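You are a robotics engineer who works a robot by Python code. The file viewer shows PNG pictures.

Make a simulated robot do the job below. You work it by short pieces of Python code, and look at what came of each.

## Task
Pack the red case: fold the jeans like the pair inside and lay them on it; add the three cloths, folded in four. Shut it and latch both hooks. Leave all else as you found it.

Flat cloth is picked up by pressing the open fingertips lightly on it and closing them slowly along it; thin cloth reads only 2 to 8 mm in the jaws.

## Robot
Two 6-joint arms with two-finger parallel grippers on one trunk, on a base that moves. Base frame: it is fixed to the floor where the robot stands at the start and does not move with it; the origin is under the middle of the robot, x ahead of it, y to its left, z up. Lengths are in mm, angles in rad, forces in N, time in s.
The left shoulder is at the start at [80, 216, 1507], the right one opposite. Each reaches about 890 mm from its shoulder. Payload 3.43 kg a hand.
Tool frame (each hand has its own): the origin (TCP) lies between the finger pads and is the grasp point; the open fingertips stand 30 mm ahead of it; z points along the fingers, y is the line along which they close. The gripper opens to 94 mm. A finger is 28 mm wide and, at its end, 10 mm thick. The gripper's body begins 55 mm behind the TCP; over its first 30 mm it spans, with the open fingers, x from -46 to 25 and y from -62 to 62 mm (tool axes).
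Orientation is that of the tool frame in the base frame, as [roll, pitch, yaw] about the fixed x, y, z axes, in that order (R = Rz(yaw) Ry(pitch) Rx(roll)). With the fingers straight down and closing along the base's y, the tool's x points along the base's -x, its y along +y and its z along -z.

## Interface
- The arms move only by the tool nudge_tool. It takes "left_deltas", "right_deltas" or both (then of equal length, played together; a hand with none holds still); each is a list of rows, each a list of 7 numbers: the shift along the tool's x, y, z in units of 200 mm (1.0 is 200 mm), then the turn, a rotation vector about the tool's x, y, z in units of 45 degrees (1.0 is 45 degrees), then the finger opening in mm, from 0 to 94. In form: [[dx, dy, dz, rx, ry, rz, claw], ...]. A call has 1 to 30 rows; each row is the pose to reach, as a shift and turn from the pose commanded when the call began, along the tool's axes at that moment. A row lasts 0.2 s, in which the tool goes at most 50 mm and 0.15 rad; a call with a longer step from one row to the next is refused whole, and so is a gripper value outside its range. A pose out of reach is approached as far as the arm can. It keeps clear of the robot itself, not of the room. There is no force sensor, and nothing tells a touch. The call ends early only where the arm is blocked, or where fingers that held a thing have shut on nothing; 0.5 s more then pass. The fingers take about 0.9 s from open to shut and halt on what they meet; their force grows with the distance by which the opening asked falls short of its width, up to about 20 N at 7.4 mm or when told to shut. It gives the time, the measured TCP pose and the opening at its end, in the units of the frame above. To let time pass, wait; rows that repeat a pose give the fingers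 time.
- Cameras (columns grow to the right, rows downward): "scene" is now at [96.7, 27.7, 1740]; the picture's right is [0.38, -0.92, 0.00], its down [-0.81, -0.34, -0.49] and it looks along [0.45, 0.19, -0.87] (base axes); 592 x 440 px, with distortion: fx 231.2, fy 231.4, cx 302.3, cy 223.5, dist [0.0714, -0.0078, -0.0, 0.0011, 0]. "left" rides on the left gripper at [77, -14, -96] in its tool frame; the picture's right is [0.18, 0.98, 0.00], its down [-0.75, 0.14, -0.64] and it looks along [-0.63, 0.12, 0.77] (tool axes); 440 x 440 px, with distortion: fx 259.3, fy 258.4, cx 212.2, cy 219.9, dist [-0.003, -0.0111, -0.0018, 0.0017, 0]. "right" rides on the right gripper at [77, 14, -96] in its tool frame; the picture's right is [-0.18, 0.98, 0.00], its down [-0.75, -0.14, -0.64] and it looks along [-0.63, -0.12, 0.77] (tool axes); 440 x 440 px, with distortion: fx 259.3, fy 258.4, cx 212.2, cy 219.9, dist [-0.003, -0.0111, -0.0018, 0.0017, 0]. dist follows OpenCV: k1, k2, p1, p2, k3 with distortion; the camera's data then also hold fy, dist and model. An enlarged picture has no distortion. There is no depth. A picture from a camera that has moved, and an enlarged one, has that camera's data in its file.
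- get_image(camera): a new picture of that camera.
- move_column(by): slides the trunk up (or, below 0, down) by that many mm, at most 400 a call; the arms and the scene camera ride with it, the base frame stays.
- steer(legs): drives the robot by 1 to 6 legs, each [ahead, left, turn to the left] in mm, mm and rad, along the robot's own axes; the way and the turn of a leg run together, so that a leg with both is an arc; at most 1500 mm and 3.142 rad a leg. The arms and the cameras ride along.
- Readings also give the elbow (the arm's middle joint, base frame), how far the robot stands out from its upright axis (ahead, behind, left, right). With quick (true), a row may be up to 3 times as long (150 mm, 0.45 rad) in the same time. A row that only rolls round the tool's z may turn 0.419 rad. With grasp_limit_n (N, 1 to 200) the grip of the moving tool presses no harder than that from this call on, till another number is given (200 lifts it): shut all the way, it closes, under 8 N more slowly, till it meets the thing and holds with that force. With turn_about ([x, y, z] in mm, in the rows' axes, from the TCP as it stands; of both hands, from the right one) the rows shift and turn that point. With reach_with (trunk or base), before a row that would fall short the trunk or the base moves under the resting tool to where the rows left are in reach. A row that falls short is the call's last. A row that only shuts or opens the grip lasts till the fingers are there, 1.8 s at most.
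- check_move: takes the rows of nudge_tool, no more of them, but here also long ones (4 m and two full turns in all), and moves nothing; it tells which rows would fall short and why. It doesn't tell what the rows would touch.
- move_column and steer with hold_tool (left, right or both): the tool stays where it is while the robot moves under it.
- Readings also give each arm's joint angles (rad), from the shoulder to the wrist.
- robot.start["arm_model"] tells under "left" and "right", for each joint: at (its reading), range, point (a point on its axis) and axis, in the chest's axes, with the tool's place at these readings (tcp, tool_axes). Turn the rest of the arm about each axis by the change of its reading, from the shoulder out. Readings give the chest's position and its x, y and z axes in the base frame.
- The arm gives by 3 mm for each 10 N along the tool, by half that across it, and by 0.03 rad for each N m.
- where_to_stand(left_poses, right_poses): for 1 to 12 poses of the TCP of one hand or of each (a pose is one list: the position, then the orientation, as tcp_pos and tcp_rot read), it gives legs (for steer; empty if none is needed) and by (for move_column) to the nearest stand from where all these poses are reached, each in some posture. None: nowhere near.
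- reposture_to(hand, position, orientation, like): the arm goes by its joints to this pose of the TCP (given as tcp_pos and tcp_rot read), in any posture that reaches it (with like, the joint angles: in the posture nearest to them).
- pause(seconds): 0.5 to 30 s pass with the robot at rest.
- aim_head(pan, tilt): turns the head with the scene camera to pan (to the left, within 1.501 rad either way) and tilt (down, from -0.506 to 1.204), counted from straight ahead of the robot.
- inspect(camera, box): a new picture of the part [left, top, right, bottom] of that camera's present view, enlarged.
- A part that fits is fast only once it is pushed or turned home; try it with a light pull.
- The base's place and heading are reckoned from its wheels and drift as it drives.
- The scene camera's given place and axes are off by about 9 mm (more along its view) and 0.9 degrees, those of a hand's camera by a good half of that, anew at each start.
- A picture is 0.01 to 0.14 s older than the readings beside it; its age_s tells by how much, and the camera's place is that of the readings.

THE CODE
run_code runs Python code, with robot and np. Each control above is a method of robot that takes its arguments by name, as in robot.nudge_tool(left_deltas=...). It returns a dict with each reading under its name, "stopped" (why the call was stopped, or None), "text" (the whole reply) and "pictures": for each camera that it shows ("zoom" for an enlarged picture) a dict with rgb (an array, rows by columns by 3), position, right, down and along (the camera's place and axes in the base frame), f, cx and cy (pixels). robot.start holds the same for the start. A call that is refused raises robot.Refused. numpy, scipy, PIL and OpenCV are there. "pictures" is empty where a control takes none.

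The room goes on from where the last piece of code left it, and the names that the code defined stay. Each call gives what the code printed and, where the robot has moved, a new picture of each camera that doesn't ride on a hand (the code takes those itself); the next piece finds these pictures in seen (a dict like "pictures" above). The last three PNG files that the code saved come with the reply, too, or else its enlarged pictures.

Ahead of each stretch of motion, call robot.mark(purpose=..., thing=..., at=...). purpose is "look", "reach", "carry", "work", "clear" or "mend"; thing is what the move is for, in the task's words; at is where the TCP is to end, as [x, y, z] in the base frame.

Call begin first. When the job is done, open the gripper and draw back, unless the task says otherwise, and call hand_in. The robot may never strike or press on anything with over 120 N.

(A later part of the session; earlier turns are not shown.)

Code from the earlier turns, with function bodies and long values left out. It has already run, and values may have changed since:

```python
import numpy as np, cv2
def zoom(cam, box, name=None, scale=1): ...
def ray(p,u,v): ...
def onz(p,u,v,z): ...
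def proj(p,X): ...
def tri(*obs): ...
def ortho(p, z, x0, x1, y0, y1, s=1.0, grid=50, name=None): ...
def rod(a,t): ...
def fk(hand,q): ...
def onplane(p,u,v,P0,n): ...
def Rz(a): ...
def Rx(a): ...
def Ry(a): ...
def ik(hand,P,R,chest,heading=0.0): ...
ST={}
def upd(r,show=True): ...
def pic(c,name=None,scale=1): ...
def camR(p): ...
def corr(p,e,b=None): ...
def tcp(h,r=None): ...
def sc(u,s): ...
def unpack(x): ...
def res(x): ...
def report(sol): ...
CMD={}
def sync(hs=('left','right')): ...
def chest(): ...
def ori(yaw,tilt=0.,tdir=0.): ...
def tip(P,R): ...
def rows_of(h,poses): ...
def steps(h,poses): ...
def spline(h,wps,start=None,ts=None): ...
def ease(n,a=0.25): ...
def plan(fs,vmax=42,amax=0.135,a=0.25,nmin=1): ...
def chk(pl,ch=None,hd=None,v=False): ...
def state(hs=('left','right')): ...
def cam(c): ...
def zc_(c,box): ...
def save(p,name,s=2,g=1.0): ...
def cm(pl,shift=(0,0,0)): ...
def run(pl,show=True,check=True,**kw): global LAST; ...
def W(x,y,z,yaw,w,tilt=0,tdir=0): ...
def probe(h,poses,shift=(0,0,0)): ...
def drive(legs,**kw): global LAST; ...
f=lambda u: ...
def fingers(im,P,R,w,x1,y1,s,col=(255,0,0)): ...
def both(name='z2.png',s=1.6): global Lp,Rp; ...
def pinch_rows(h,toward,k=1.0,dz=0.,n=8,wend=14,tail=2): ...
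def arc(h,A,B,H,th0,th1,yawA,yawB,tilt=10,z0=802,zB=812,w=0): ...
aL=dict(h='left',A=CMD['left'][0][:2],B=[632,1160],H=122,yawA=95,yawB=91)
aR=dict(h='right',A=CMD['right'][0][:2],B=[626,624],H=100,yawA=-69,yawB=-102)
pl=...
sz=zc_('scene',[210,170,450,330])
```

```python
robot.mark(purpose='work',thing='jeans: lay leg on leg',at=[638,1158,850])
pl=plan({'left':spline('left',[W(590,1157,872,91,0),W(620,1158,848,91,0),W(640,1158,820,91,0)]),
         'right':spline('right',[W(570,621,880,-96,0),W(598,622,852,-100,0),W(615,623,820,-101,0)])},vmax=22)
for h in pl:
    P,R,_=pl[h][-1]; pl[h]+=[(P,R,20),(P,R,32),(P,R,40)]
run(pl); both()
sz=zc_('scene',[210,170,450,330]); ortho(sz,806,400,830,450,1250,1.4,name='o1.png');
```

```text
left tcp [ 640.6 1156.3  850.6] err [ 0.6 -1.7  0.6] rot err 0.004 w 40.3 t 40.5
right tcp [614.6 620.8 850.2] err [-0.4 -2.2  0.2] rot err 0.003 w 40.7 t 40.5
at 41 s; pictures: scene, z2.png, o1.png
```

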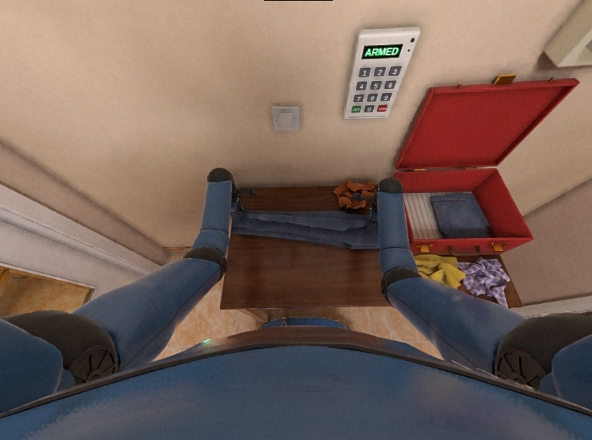

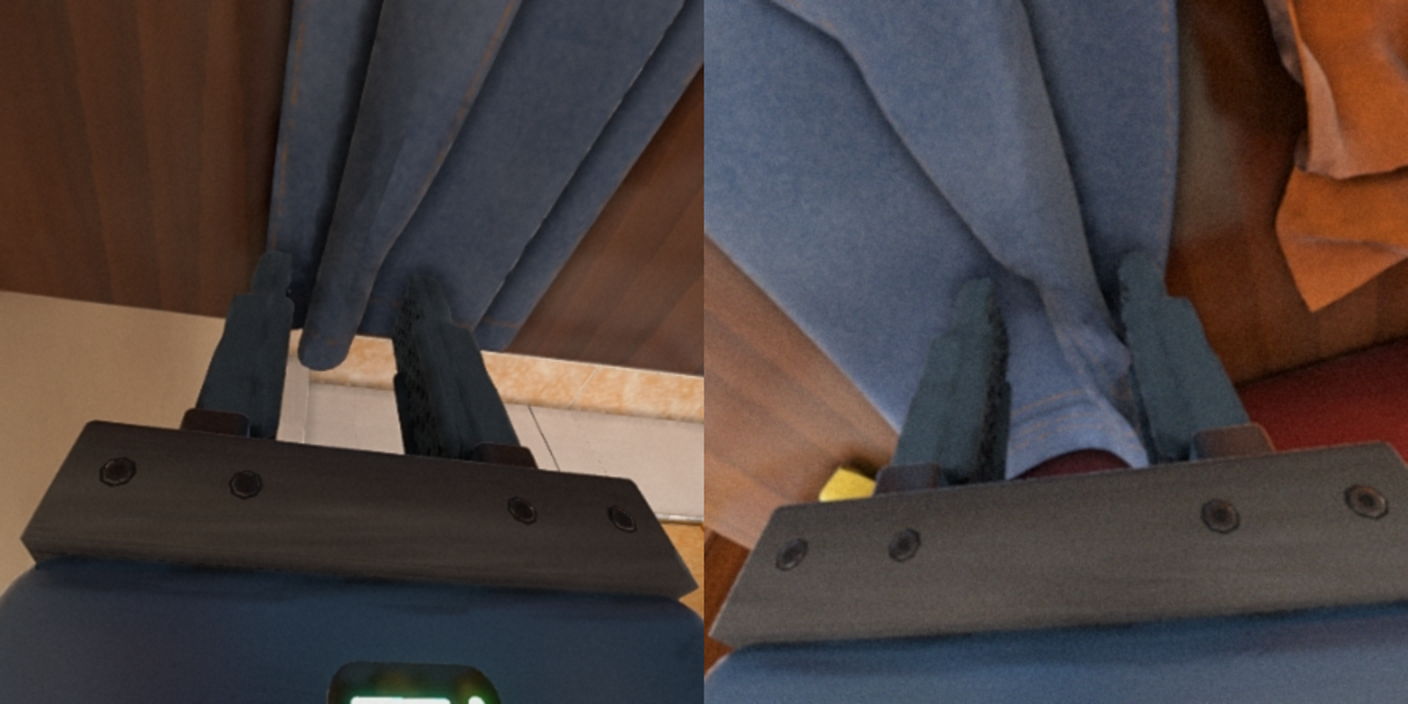

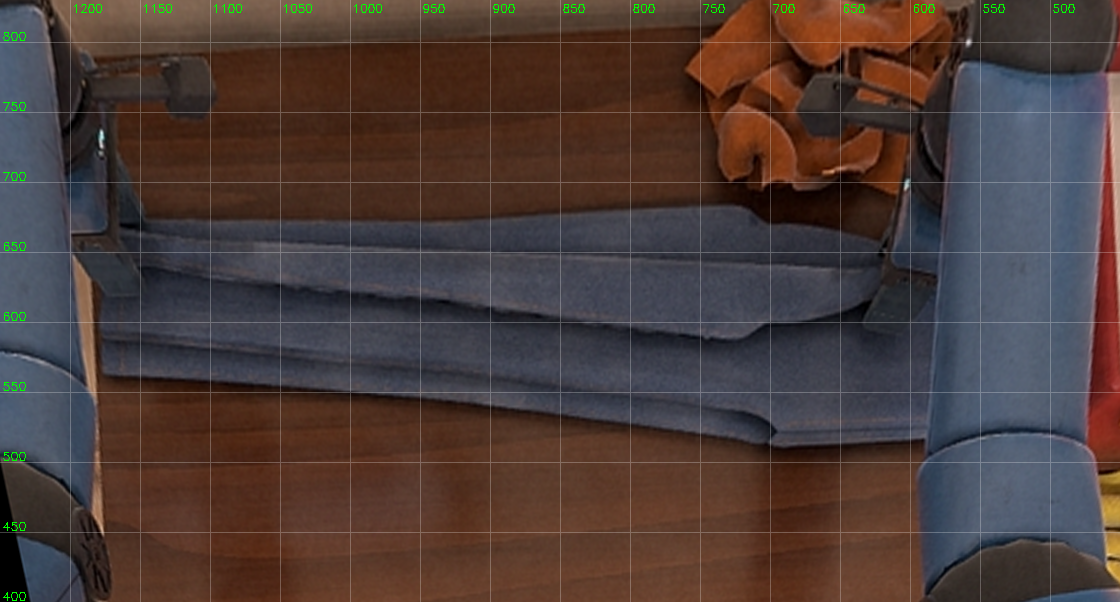

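```python
a=zc_('left',[150,110,330,290]); b=zc_('right',[140,110,320,290])
save(np.hstack([a['rgb'],b['rgb']]),'z2.png',1.6,0.6)
a=zc_('scene',[222,195,302,255]); save(a,'z1.png',1.8,0.6)
b=zc_('scene',[320,195,400,255]); save(b,'z3.png',1.8,0.6)
```

```text
at 41 s; pictures: z2.png, z1.png, z3.png
```

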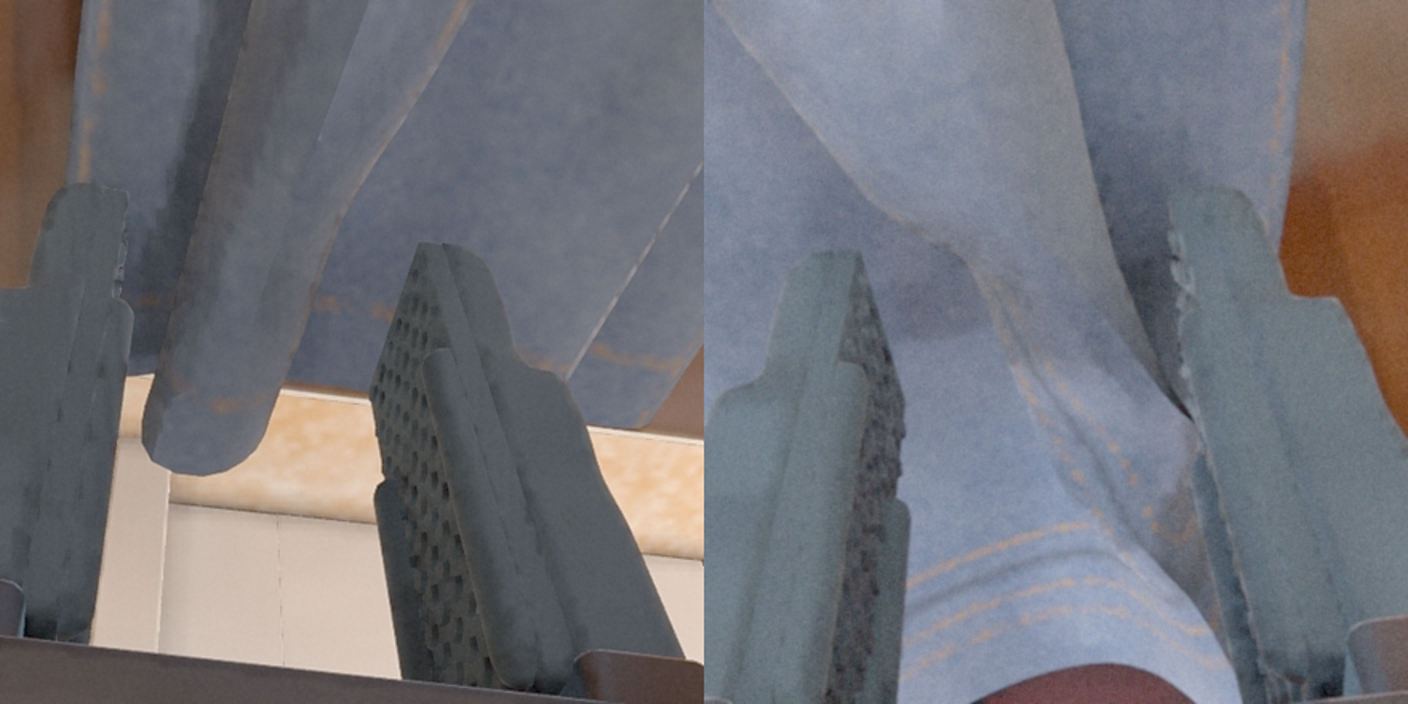

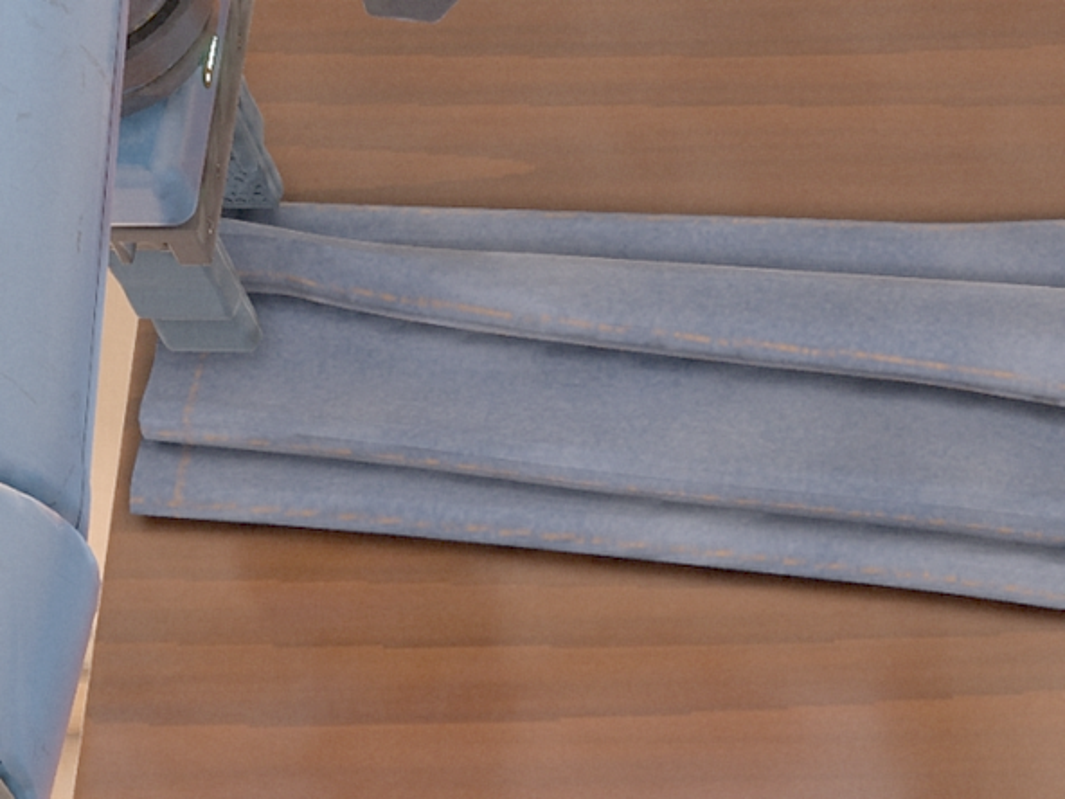

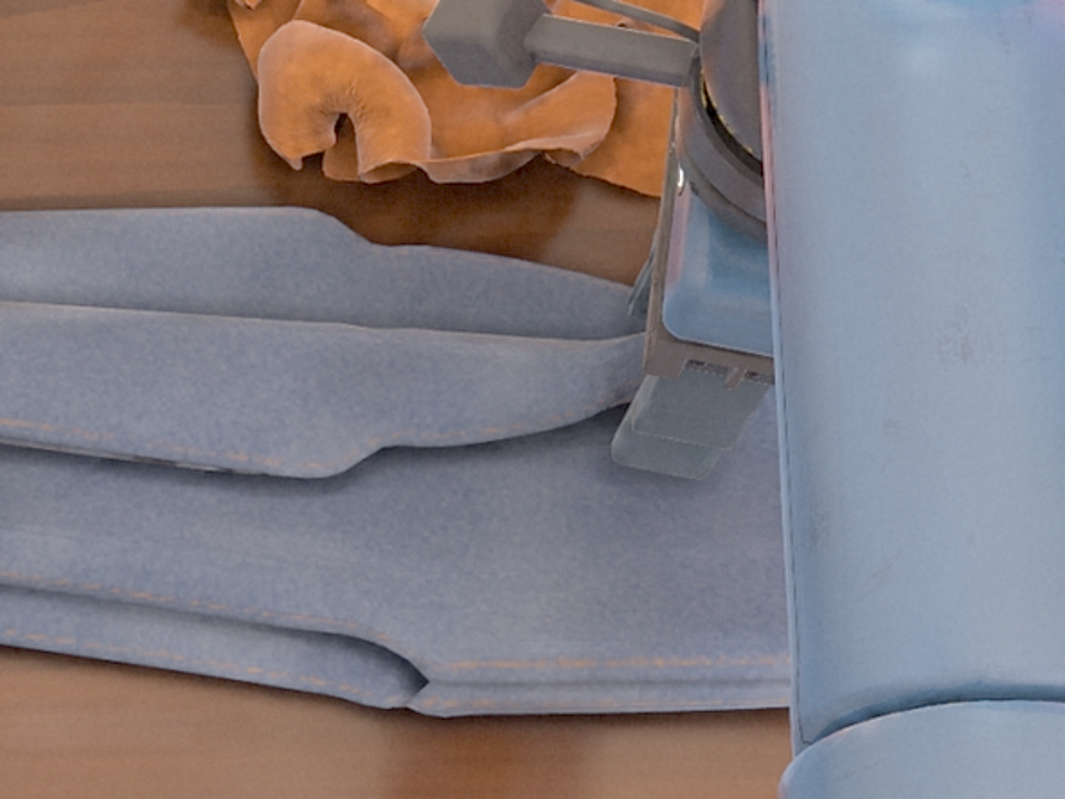

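```python
def WF(x,y,z,yaw,w,tilt,tdir,side):
    """pose by the inner tip edge of the finger that lies toward `side` (a base-frame direction)"""
    R=ori(yaw,tilt,tdir); yy=R[:,1]*np.sign(R[:,1]@np.array(side,float))
    return (np.array([x,y,z],float)-yy*w/2-30*R[:,2],R,w)
N=[-1,0,0]
robot.mark(purpose='work',thing='jeans: brush the edge flat',at=[695,1156,852])
pl=plan({'left':spline('left',[WF(620,1157,814,91,50,12,0,N),WF(650,1156,815,91,56,20,0,N),WF(688,1154,816,91,56,22,0,N)]),
         'right':spline('right',[WF(594,625,815,-98,46,12,0,N),WF(620,632,816,-92,46,22,0,N),WF(650,640,817,-90,40,24,0,N)])},vmax=16)
chk(pl); run(pl); both()
sz=zc_('scene',[210,170,450,330]); ortho(sz,810,400,830,450,1250,1.4,name='o1.png');
```

```text
left n 10 min margin 0.56 at 0 max dq 0.07 min elbow z 1100 q end [0.11, 0.4, 0.0, 1.05, 0.06, -1.07, 1.43]
right n 10 min margin 0.49 at 0 max dq 0.06 min elbow z 1082 q end [0.07, 0.18, 0.0, 1.36, 0.02, -1.12, 1.53]
left tcp [ 703.6 1152.8  855. ] err [ 0.9 -1.7  0.7] rot err 0.003 w 56.2 t 43.0
right tcp [656.6 637.6 852.8] err [ 0.5 -2.4  0.3] rot err 0.006 w 40.7 t 43.0
at 43 s; pictures: scene, z2.png, o1.png
```

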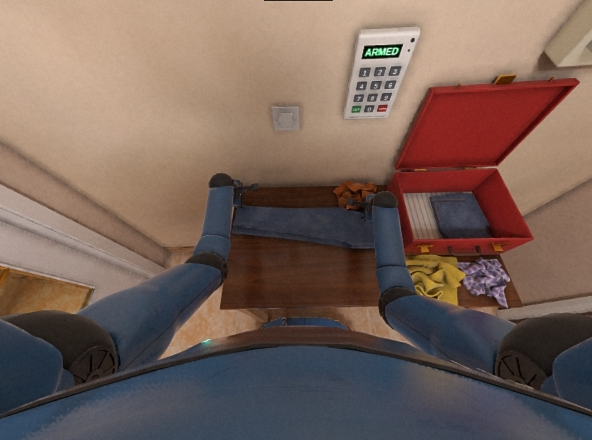

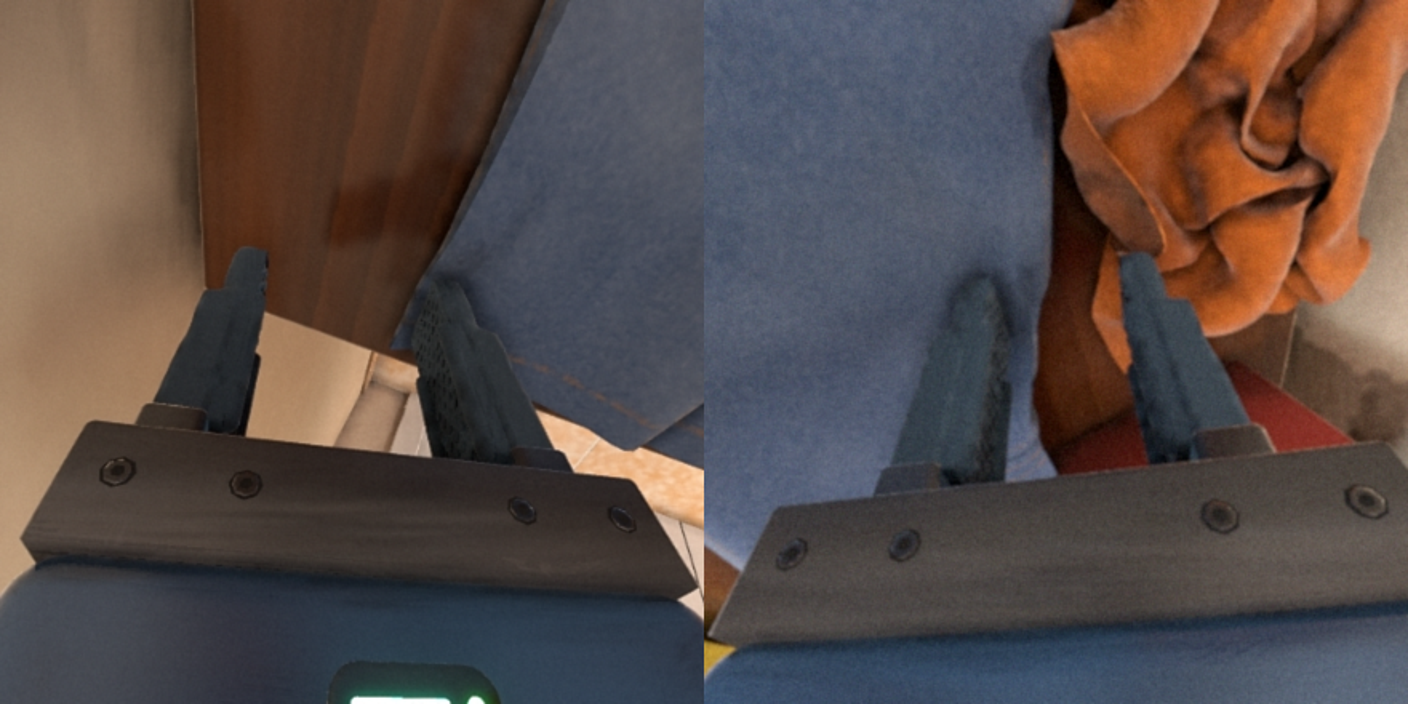

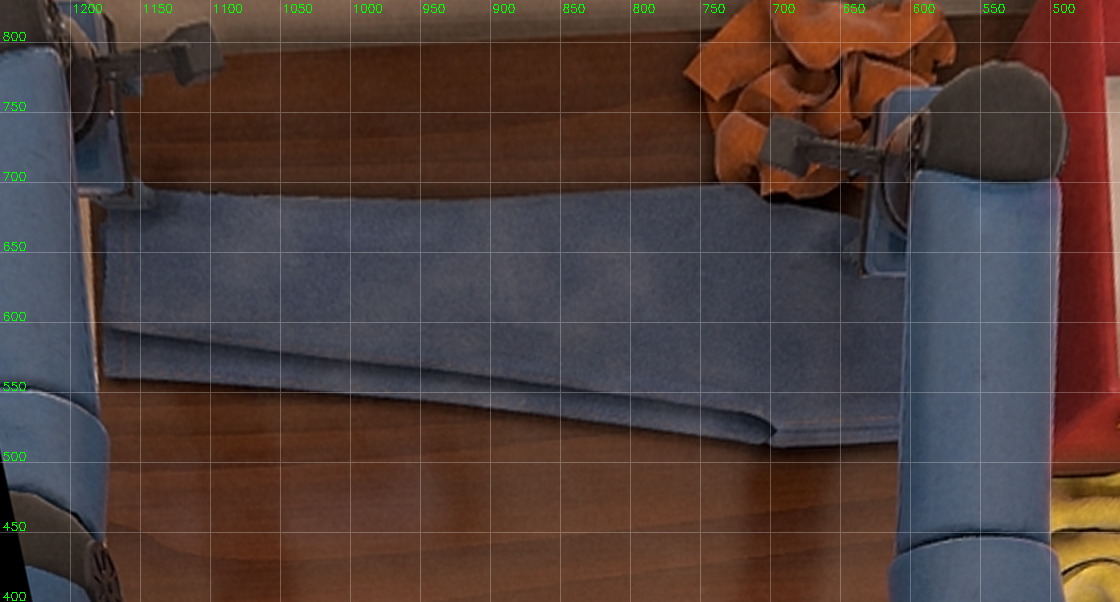

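```python
robot.mark(purpose='work',thing='jeans: line up the hems',at=[700,1140,840])
fl=spline('left',[WF(700,1150,826,91,56,20,0,N),WF(720,1140,822,91,56,17,0,N),WF(722,1135,803,91,56,15,0,N)])
fr=spline('right',[W(650,640,870,-88,40,20,0),W(540,640,925,-70,60,12,0),W(420,620,935,-45,60,12,0)])
pl=plan({'left':fl,'right':fr},vmax=42); run(pl)
pl=plan({'left':spline('left',[WF(686,1135,803,91,56,15,0,N)])},vmax=12); run(pl); both()
sz=zc_('scene',[210,170,450,330]); ortho(sz,808,400,830,450,1250,1.4,name='o1.png');
```

```text
left tcp [ 741.6 1134.3  839.8] err [ 0.3 -1.2  0.6] rot err 0.004 w 56.2 t 45.4
right tcp [412.9 618.  964.3] err [-0.9 -2.  -0. ] rot err 0.003 w 60.4 t 45.4
left tcp [ 704.9 1134.4  839.9] err [-0.4 -1.1  0.7] rot err 0.005 w 55.9 t 46.6
at 47 s; pictures: scene, z2.png, o1.png
```

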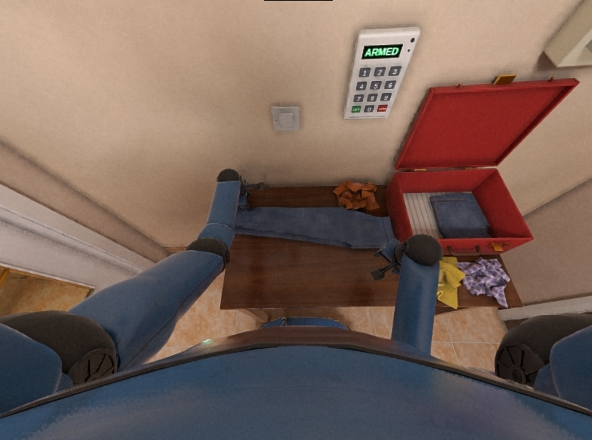

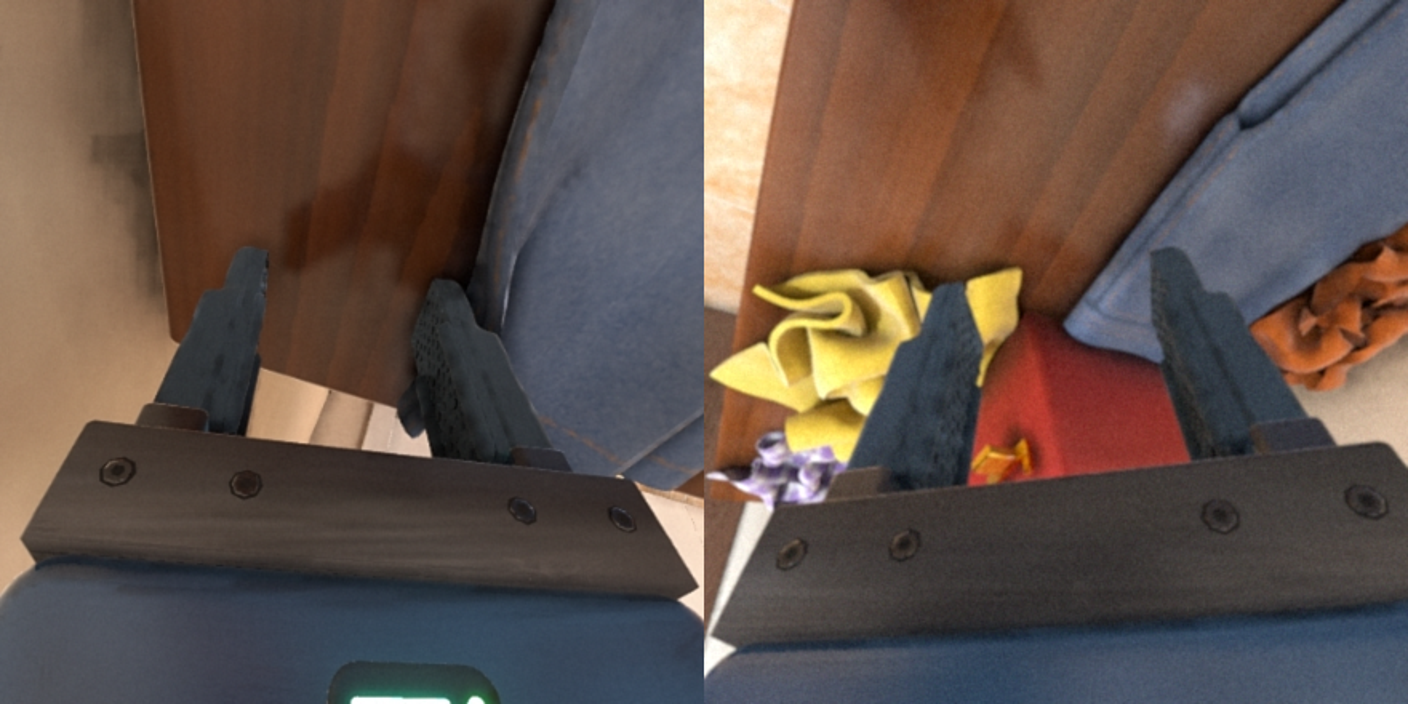

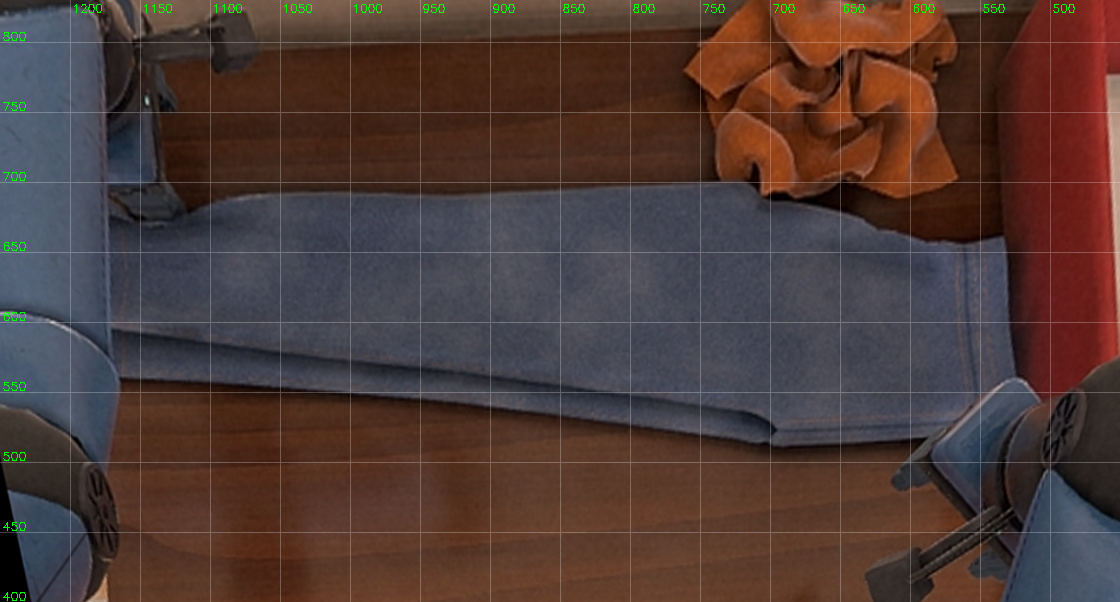

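```python
robot.mark(purpose='mend',thing='jeans: line up the hems',at=[608,1150,845])
pl=plan({'left':spline('left',[WF(698,1137,822,91,56,15,0,N),WF(675,1143,842,91,56,15,0,N),WF(635,1150,832,91,56,15,0,N),WF(622,1150,811,91,56,15,0,N)])},vmax=30); run(pl)
pl=plan({'left':spline('left',[WF(592,1150,811,91,56,15,0,N)])},vmax=10); run(pl); both()
sz=zc_('scene',[210,170,450,330]); ortho(sz,808,400,830,450,1250,1.4,name='o1.png');
```

```text
left tcp [ 641.6 1148.7  847.7] err [ 0.3 -1.8  0.5] rot err 0.002 w 56.2 t 48.0
left tcp [ 611.7 1149.4  847.9] err [ 0.4 -1.1  0.7] rot err 0.002 w 56.2 t 49.3
at 49 s; pictures: scene, z2.png, o1.png
```

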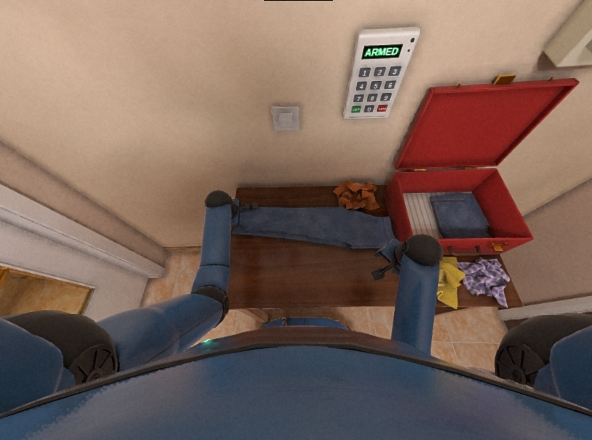

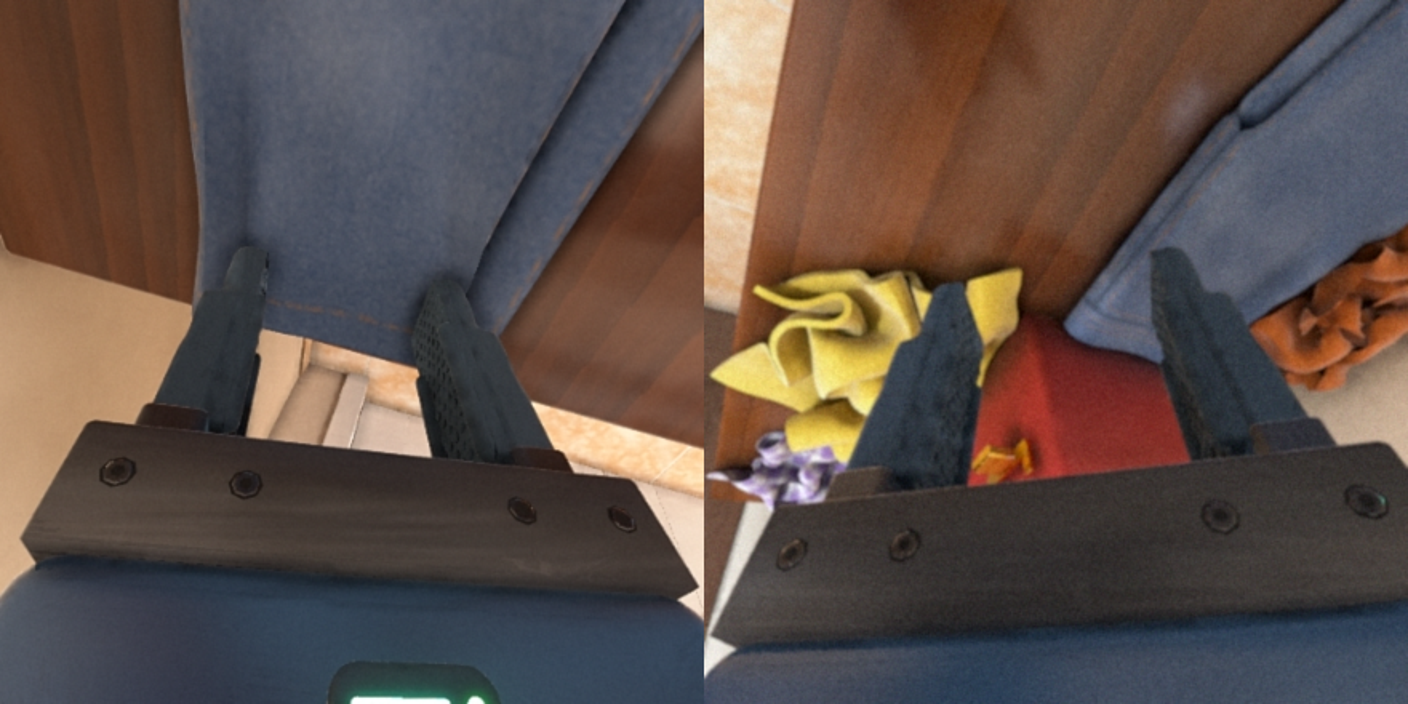

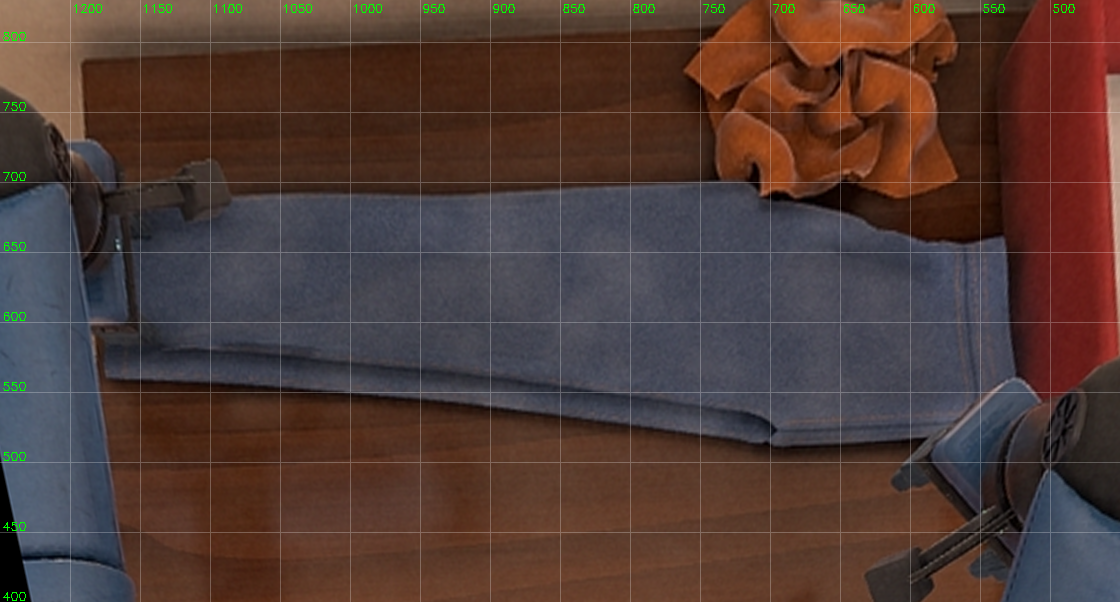

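```python
def edge_pose(pin,out,w,dh,yaw,zin):
    """pin: xy of the on-cloth finger's inner edge; out: heading (deg) from it toward the off-cloth finger; dh: how much lower that finger is"""
    t=np.degrees(np.arcsin(dh/(w+10))); o=np.array([np.cos(np.radians(out)),np.sin(np.radians(out)),0])
    return WF(pin[0],pin[1],zin,yaw,w,t,out+180,-o)
def lowest(h):
    P,R=tcp(h); w=ST[h+'_width']
    return [round(float(min((P+R@[0,s*(w/2+b),30])[2] for b in(0,10))),1) for s in(1,-1)]
robot.mark(purpose='reach',thing='jeans: both hems',at=[622,1166,830])
a=edge_pose([624,1132],93,60,5.5,3,835); b=edge_pose([624,1132],93,60,5.5,3,803)
pl=plan({'left':spline('left',[W(618,1156,845,60,58,8,0),a,b],ts=[0.35,0.8,1])},vmax=25); chk(pl); run(pl); print(lowest('left')); both()
```

```text
left n 21 min margin 0.46 at 14 max dq 0.14 min elbow z 1088 q end [0.16, 0.41, 0.0, 1.0, 0.08, -1.43, -0.15]
left tcp [ 623.2 1162.6  833. ] err [ 0.9 -1.6  2.4] rot err 0.004 w 59.3 t 53.8
[799.9, 805.5]
at 54 s; pictures: scene, z2.png
```

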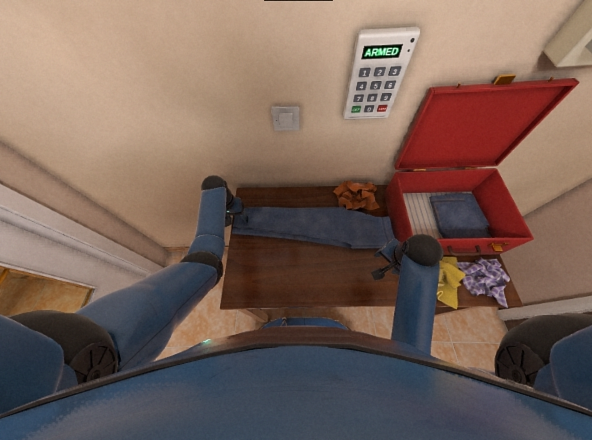

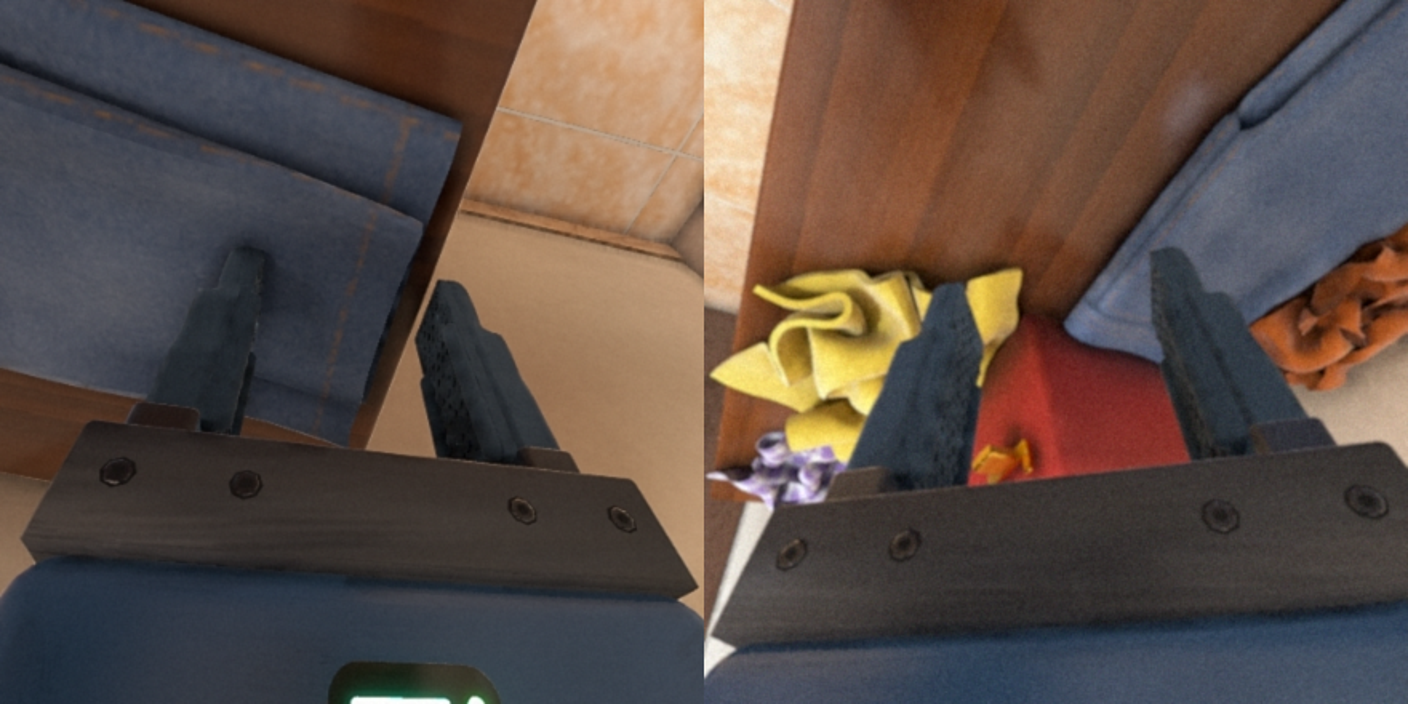

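```python
def edge_close(pin,out,w0,dh,yaw,zin,wfin,n=9,wend=None,k=0.15):
    wend=wend or wfin+6; o=np.array([np.cos(np.radians(out)),np.sin(np.radians(out))]); rows=[]
    for i in range(1,n+1):
        w=w0+(wend-w0)*i/n; rows.append(edge_pose(np.array(pin)+o*k*(w0-w)/2,out,w,dh,yaw,zin))
    P,R,_=rows[-1]; P=P-np.array([*o,0])*(wend-wfin)/2*(1-k)
    return rows+[(P,R,0.),(P,R,0.)]
robot.mark(purpose='work',thing='jeans: pinch both hems',at=[624,1148,830])
pl={'left':edge_close([624,1132],93,60,5.5,3,802.5,15)}
run(pl); print(lowest('left')); both()
```

```text
left tcp [ 624.2 1145.4  835.3] err [ 1.  -2.6  5.1] rot err 0.005 w 9.1 t 56.5
[803.2, 806.6]
at 57 s; pictures: scene, z2.png
```

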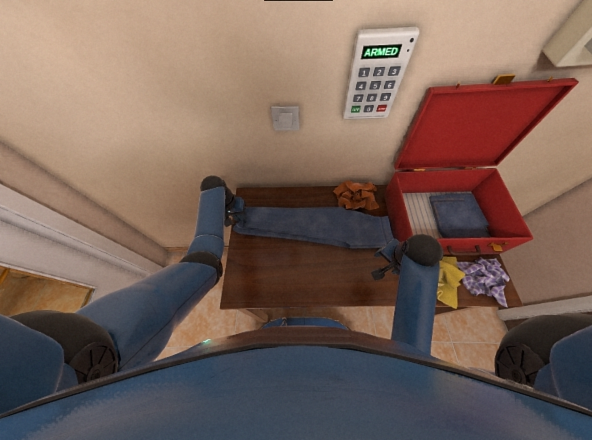

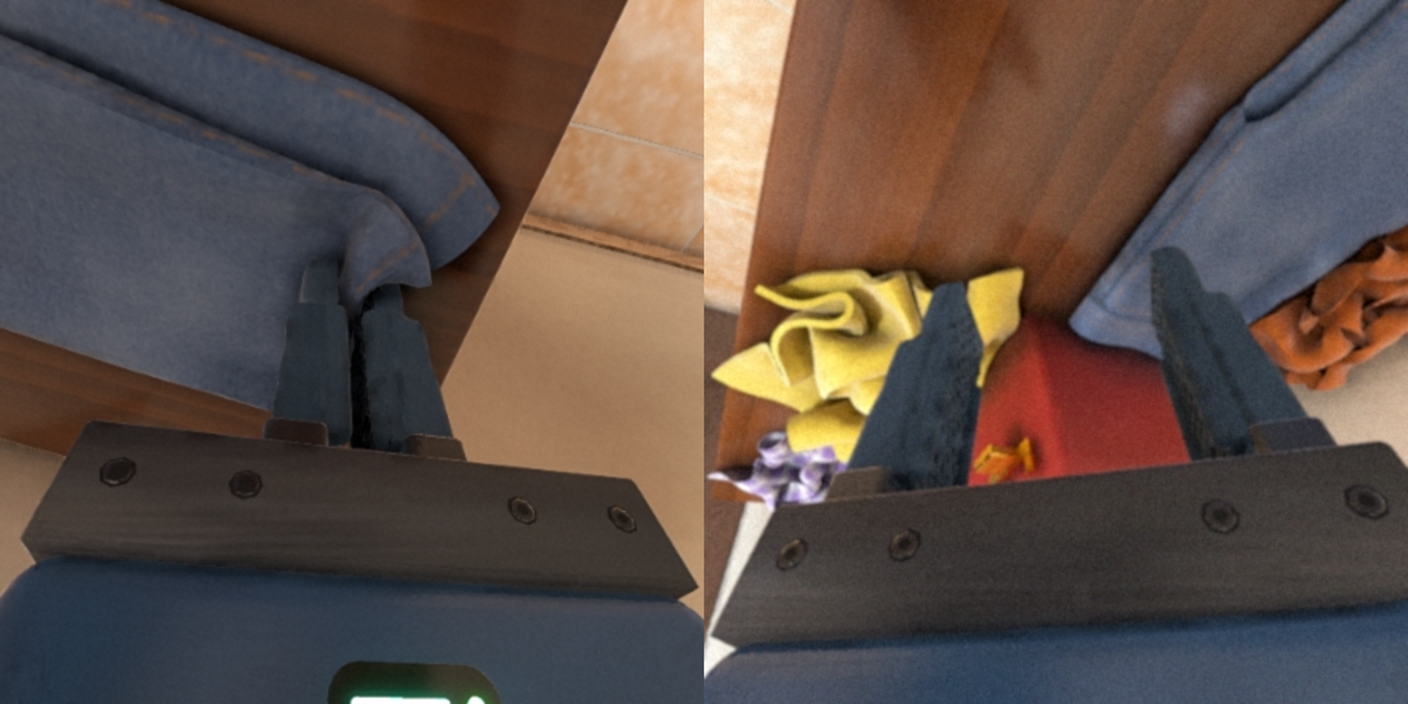

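```python
robot.mark(purpose='work',thing='jeans: lift the hems',at=[622,1150,878])
P,R=CMD['left']
pl=plan({'left':spline('left',[(P+[0,0,48],R,0.)])},vmax=15); run(pl); both()
a=zc_('scene',[215,190,295,250]); save(a,'z1.png',1.6,0.6)
```

```text
left tcp [ 623.7 1146.4  878.8] err [ 0.5 -1.6  0.6] rot err 0.006 w 8.4 t 57.7
at 58 s; pictures: scene, z2.png, z1.png
```

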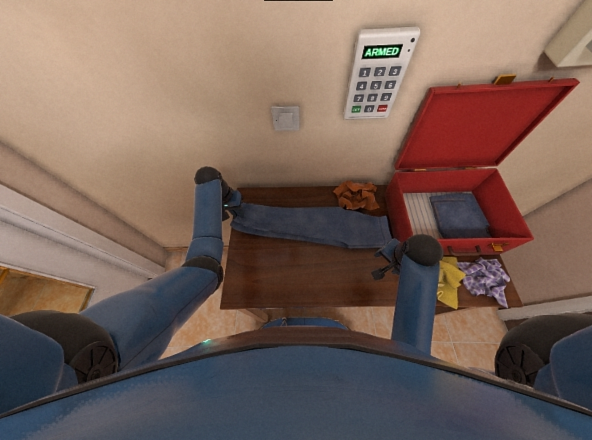

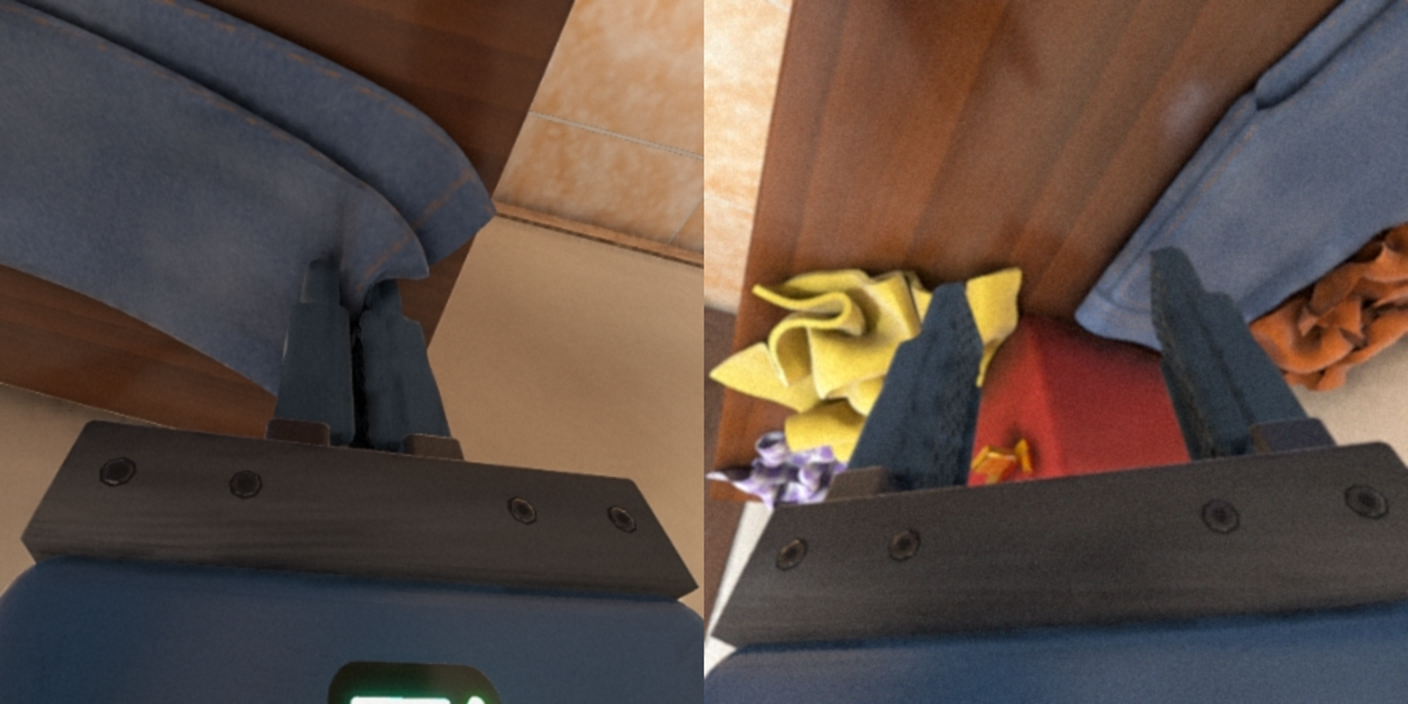

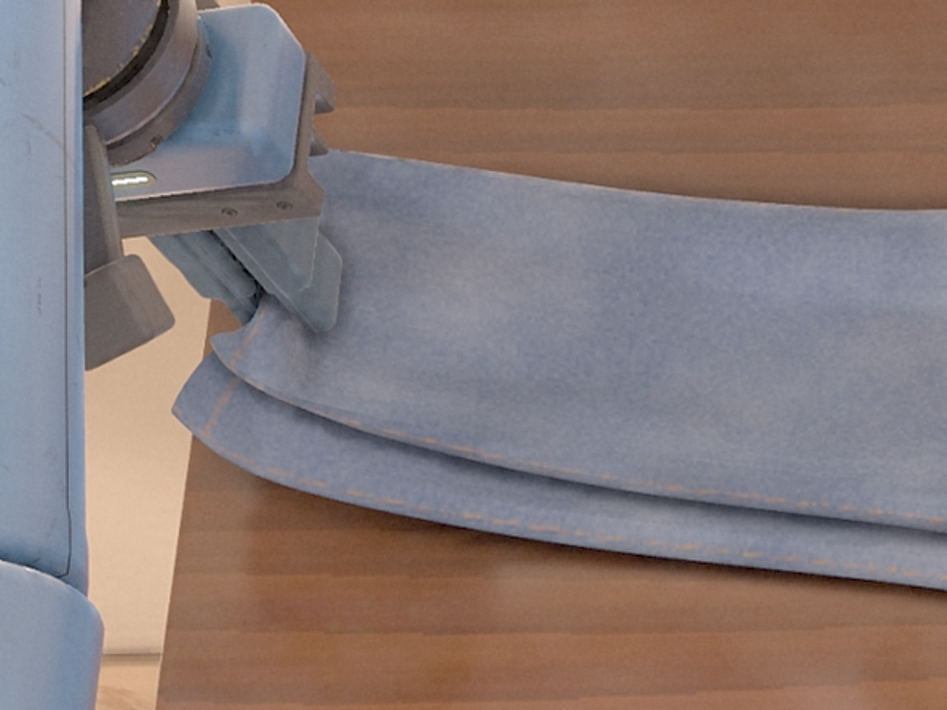

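```python
robot.mark(purpose='work',thing='jeans: draw clear of the case',at=[590,1350,865])
pl=plan({'left':spline('left',[W(612,1220,842,4,0,22,273),W(592,1336,836,5,0,28,273)])},vmax=28); chk(pl); run(pl); both()
sz=zc_('scene',[180,170,420,330]); ortho(sz,808,400,830,600,1400,1.4,name='o1.png');
```

```text
left n 9 min margin -9 at 7 max dq 0.19 min elbow z 1116 q end [0.59, 0.71, 0.0, 0.54, 0.38, -1.51, -0.61]
Traceback (most recent call last):
  File "code39", line 3, in <module>
    pl=plan({'left':spline('left',[W(612,1220,842,4,0,22,273),W(592,1336,836,5,0,28,273)])},vmax=28); chk(pl); run(pl); both()
                                                                                                               ~~~^^^^
  File "code20", line 12, in run
    if 'would fall short' in t: raise RuntimeError(t)
                                ^^^^^^^^^^^^^^^^^^^^^
RuntimeError: left hand would fall short: row 9 (row 9: the arm is stretched; short by 11.0 mm and 0.017 rad; the last pose is in reach with the trunk moved by -50.0 mm; with reach_with the robot looks for a place from which the rows are in reach)
at 58 s; pictures: scene
```

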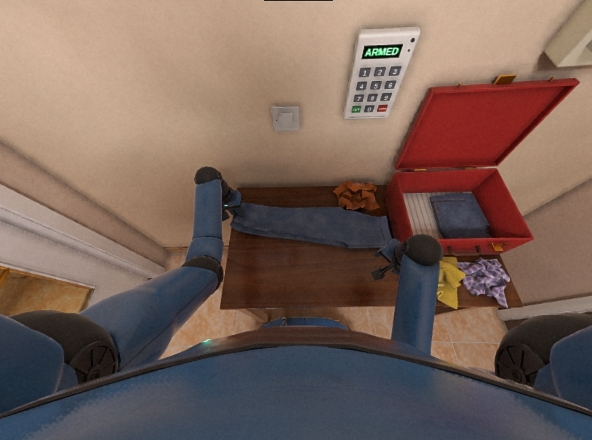

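```python
pl=plan({'left':spline('left',[W(612,1220,842,4,0,14,290),W(590,1336,838,5,0,12,310)])},vmax=28); chk(pl); run(pl); both()
sz=zc_('scene',[180,170,420,330]); ortho(sz,808,400,830,600,1400,1.4,name='o1.png');
```

```text
left n 9 min margin 0.41 at 0 max dq 0.06 min elbow z 1114 q end [0.57, 0.45, 0.0, 1.06, 0.21, -1.48, -0.53]
left tcp [ 586.3 1339.4  868.3] err [ 0.3 -1.4  1. ] rot err 0.007 w 8.0 t 60.2
at 60 s; pictures: scene, z2.png, o1.png
```

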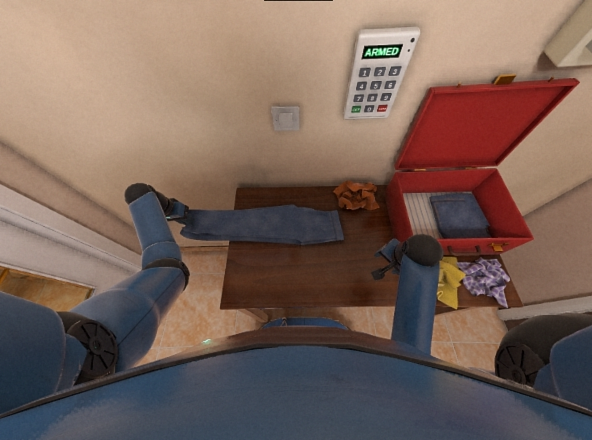

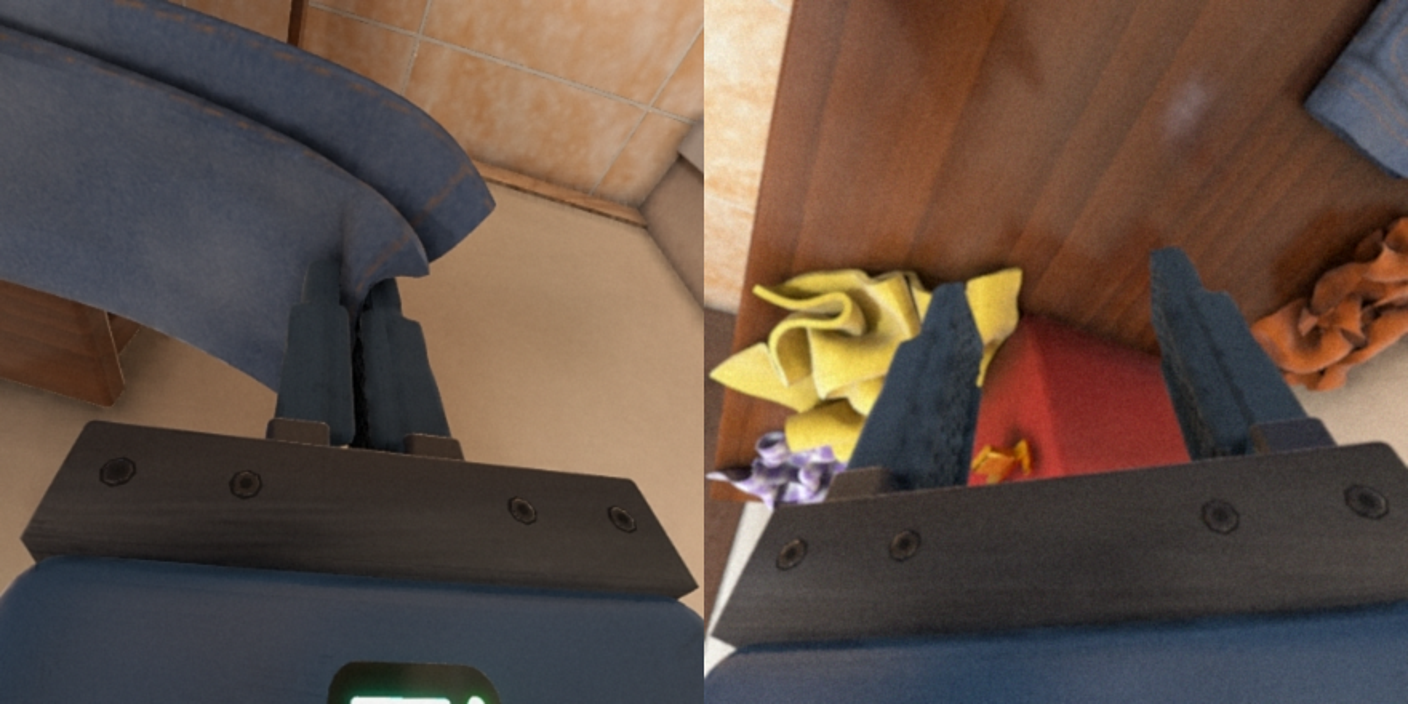

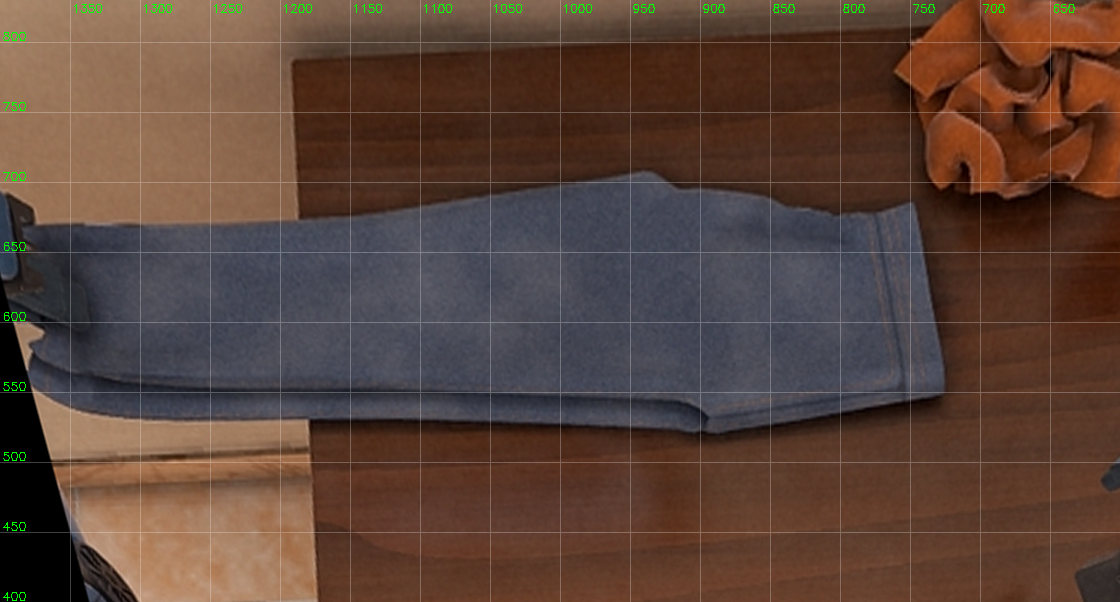

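```python
robot.mark(purpose='work',thing='jeans: fold the hems in',at=[604,1080,856])
pl=plan({'left':spline('left',[W(588,1346,858,5,0,12,310),W(590,1300,895,4,0,8,330),W(595,1220,915,3,0,12,40),W(601,1140,895,2,0,16,70),W(604,1098,858,1,0,15,85),W(605,1081,828,0,0,10,90)])},vmax=28); chk(pl); run(pl); both()
sz=zc_('scene',[180,170,420,330]); ortho(sz,812,400,830,600,1400,1.4,name='o1.png');
```

```text
left n 17 min margin 0.32 at 9 max dq 0.13 min elbow z 1090 q end [-0.13, 0.32, 0.0, 1.23, -0.17, -1.56, 0.1]
left tcp [ 605.6 1074.1  857.6] err [ 0.6 -1.7  0.1] rot err 0.003 w 8.0 t 64.1
at 64 s; pictures: scene, z2.png, o1.png
```

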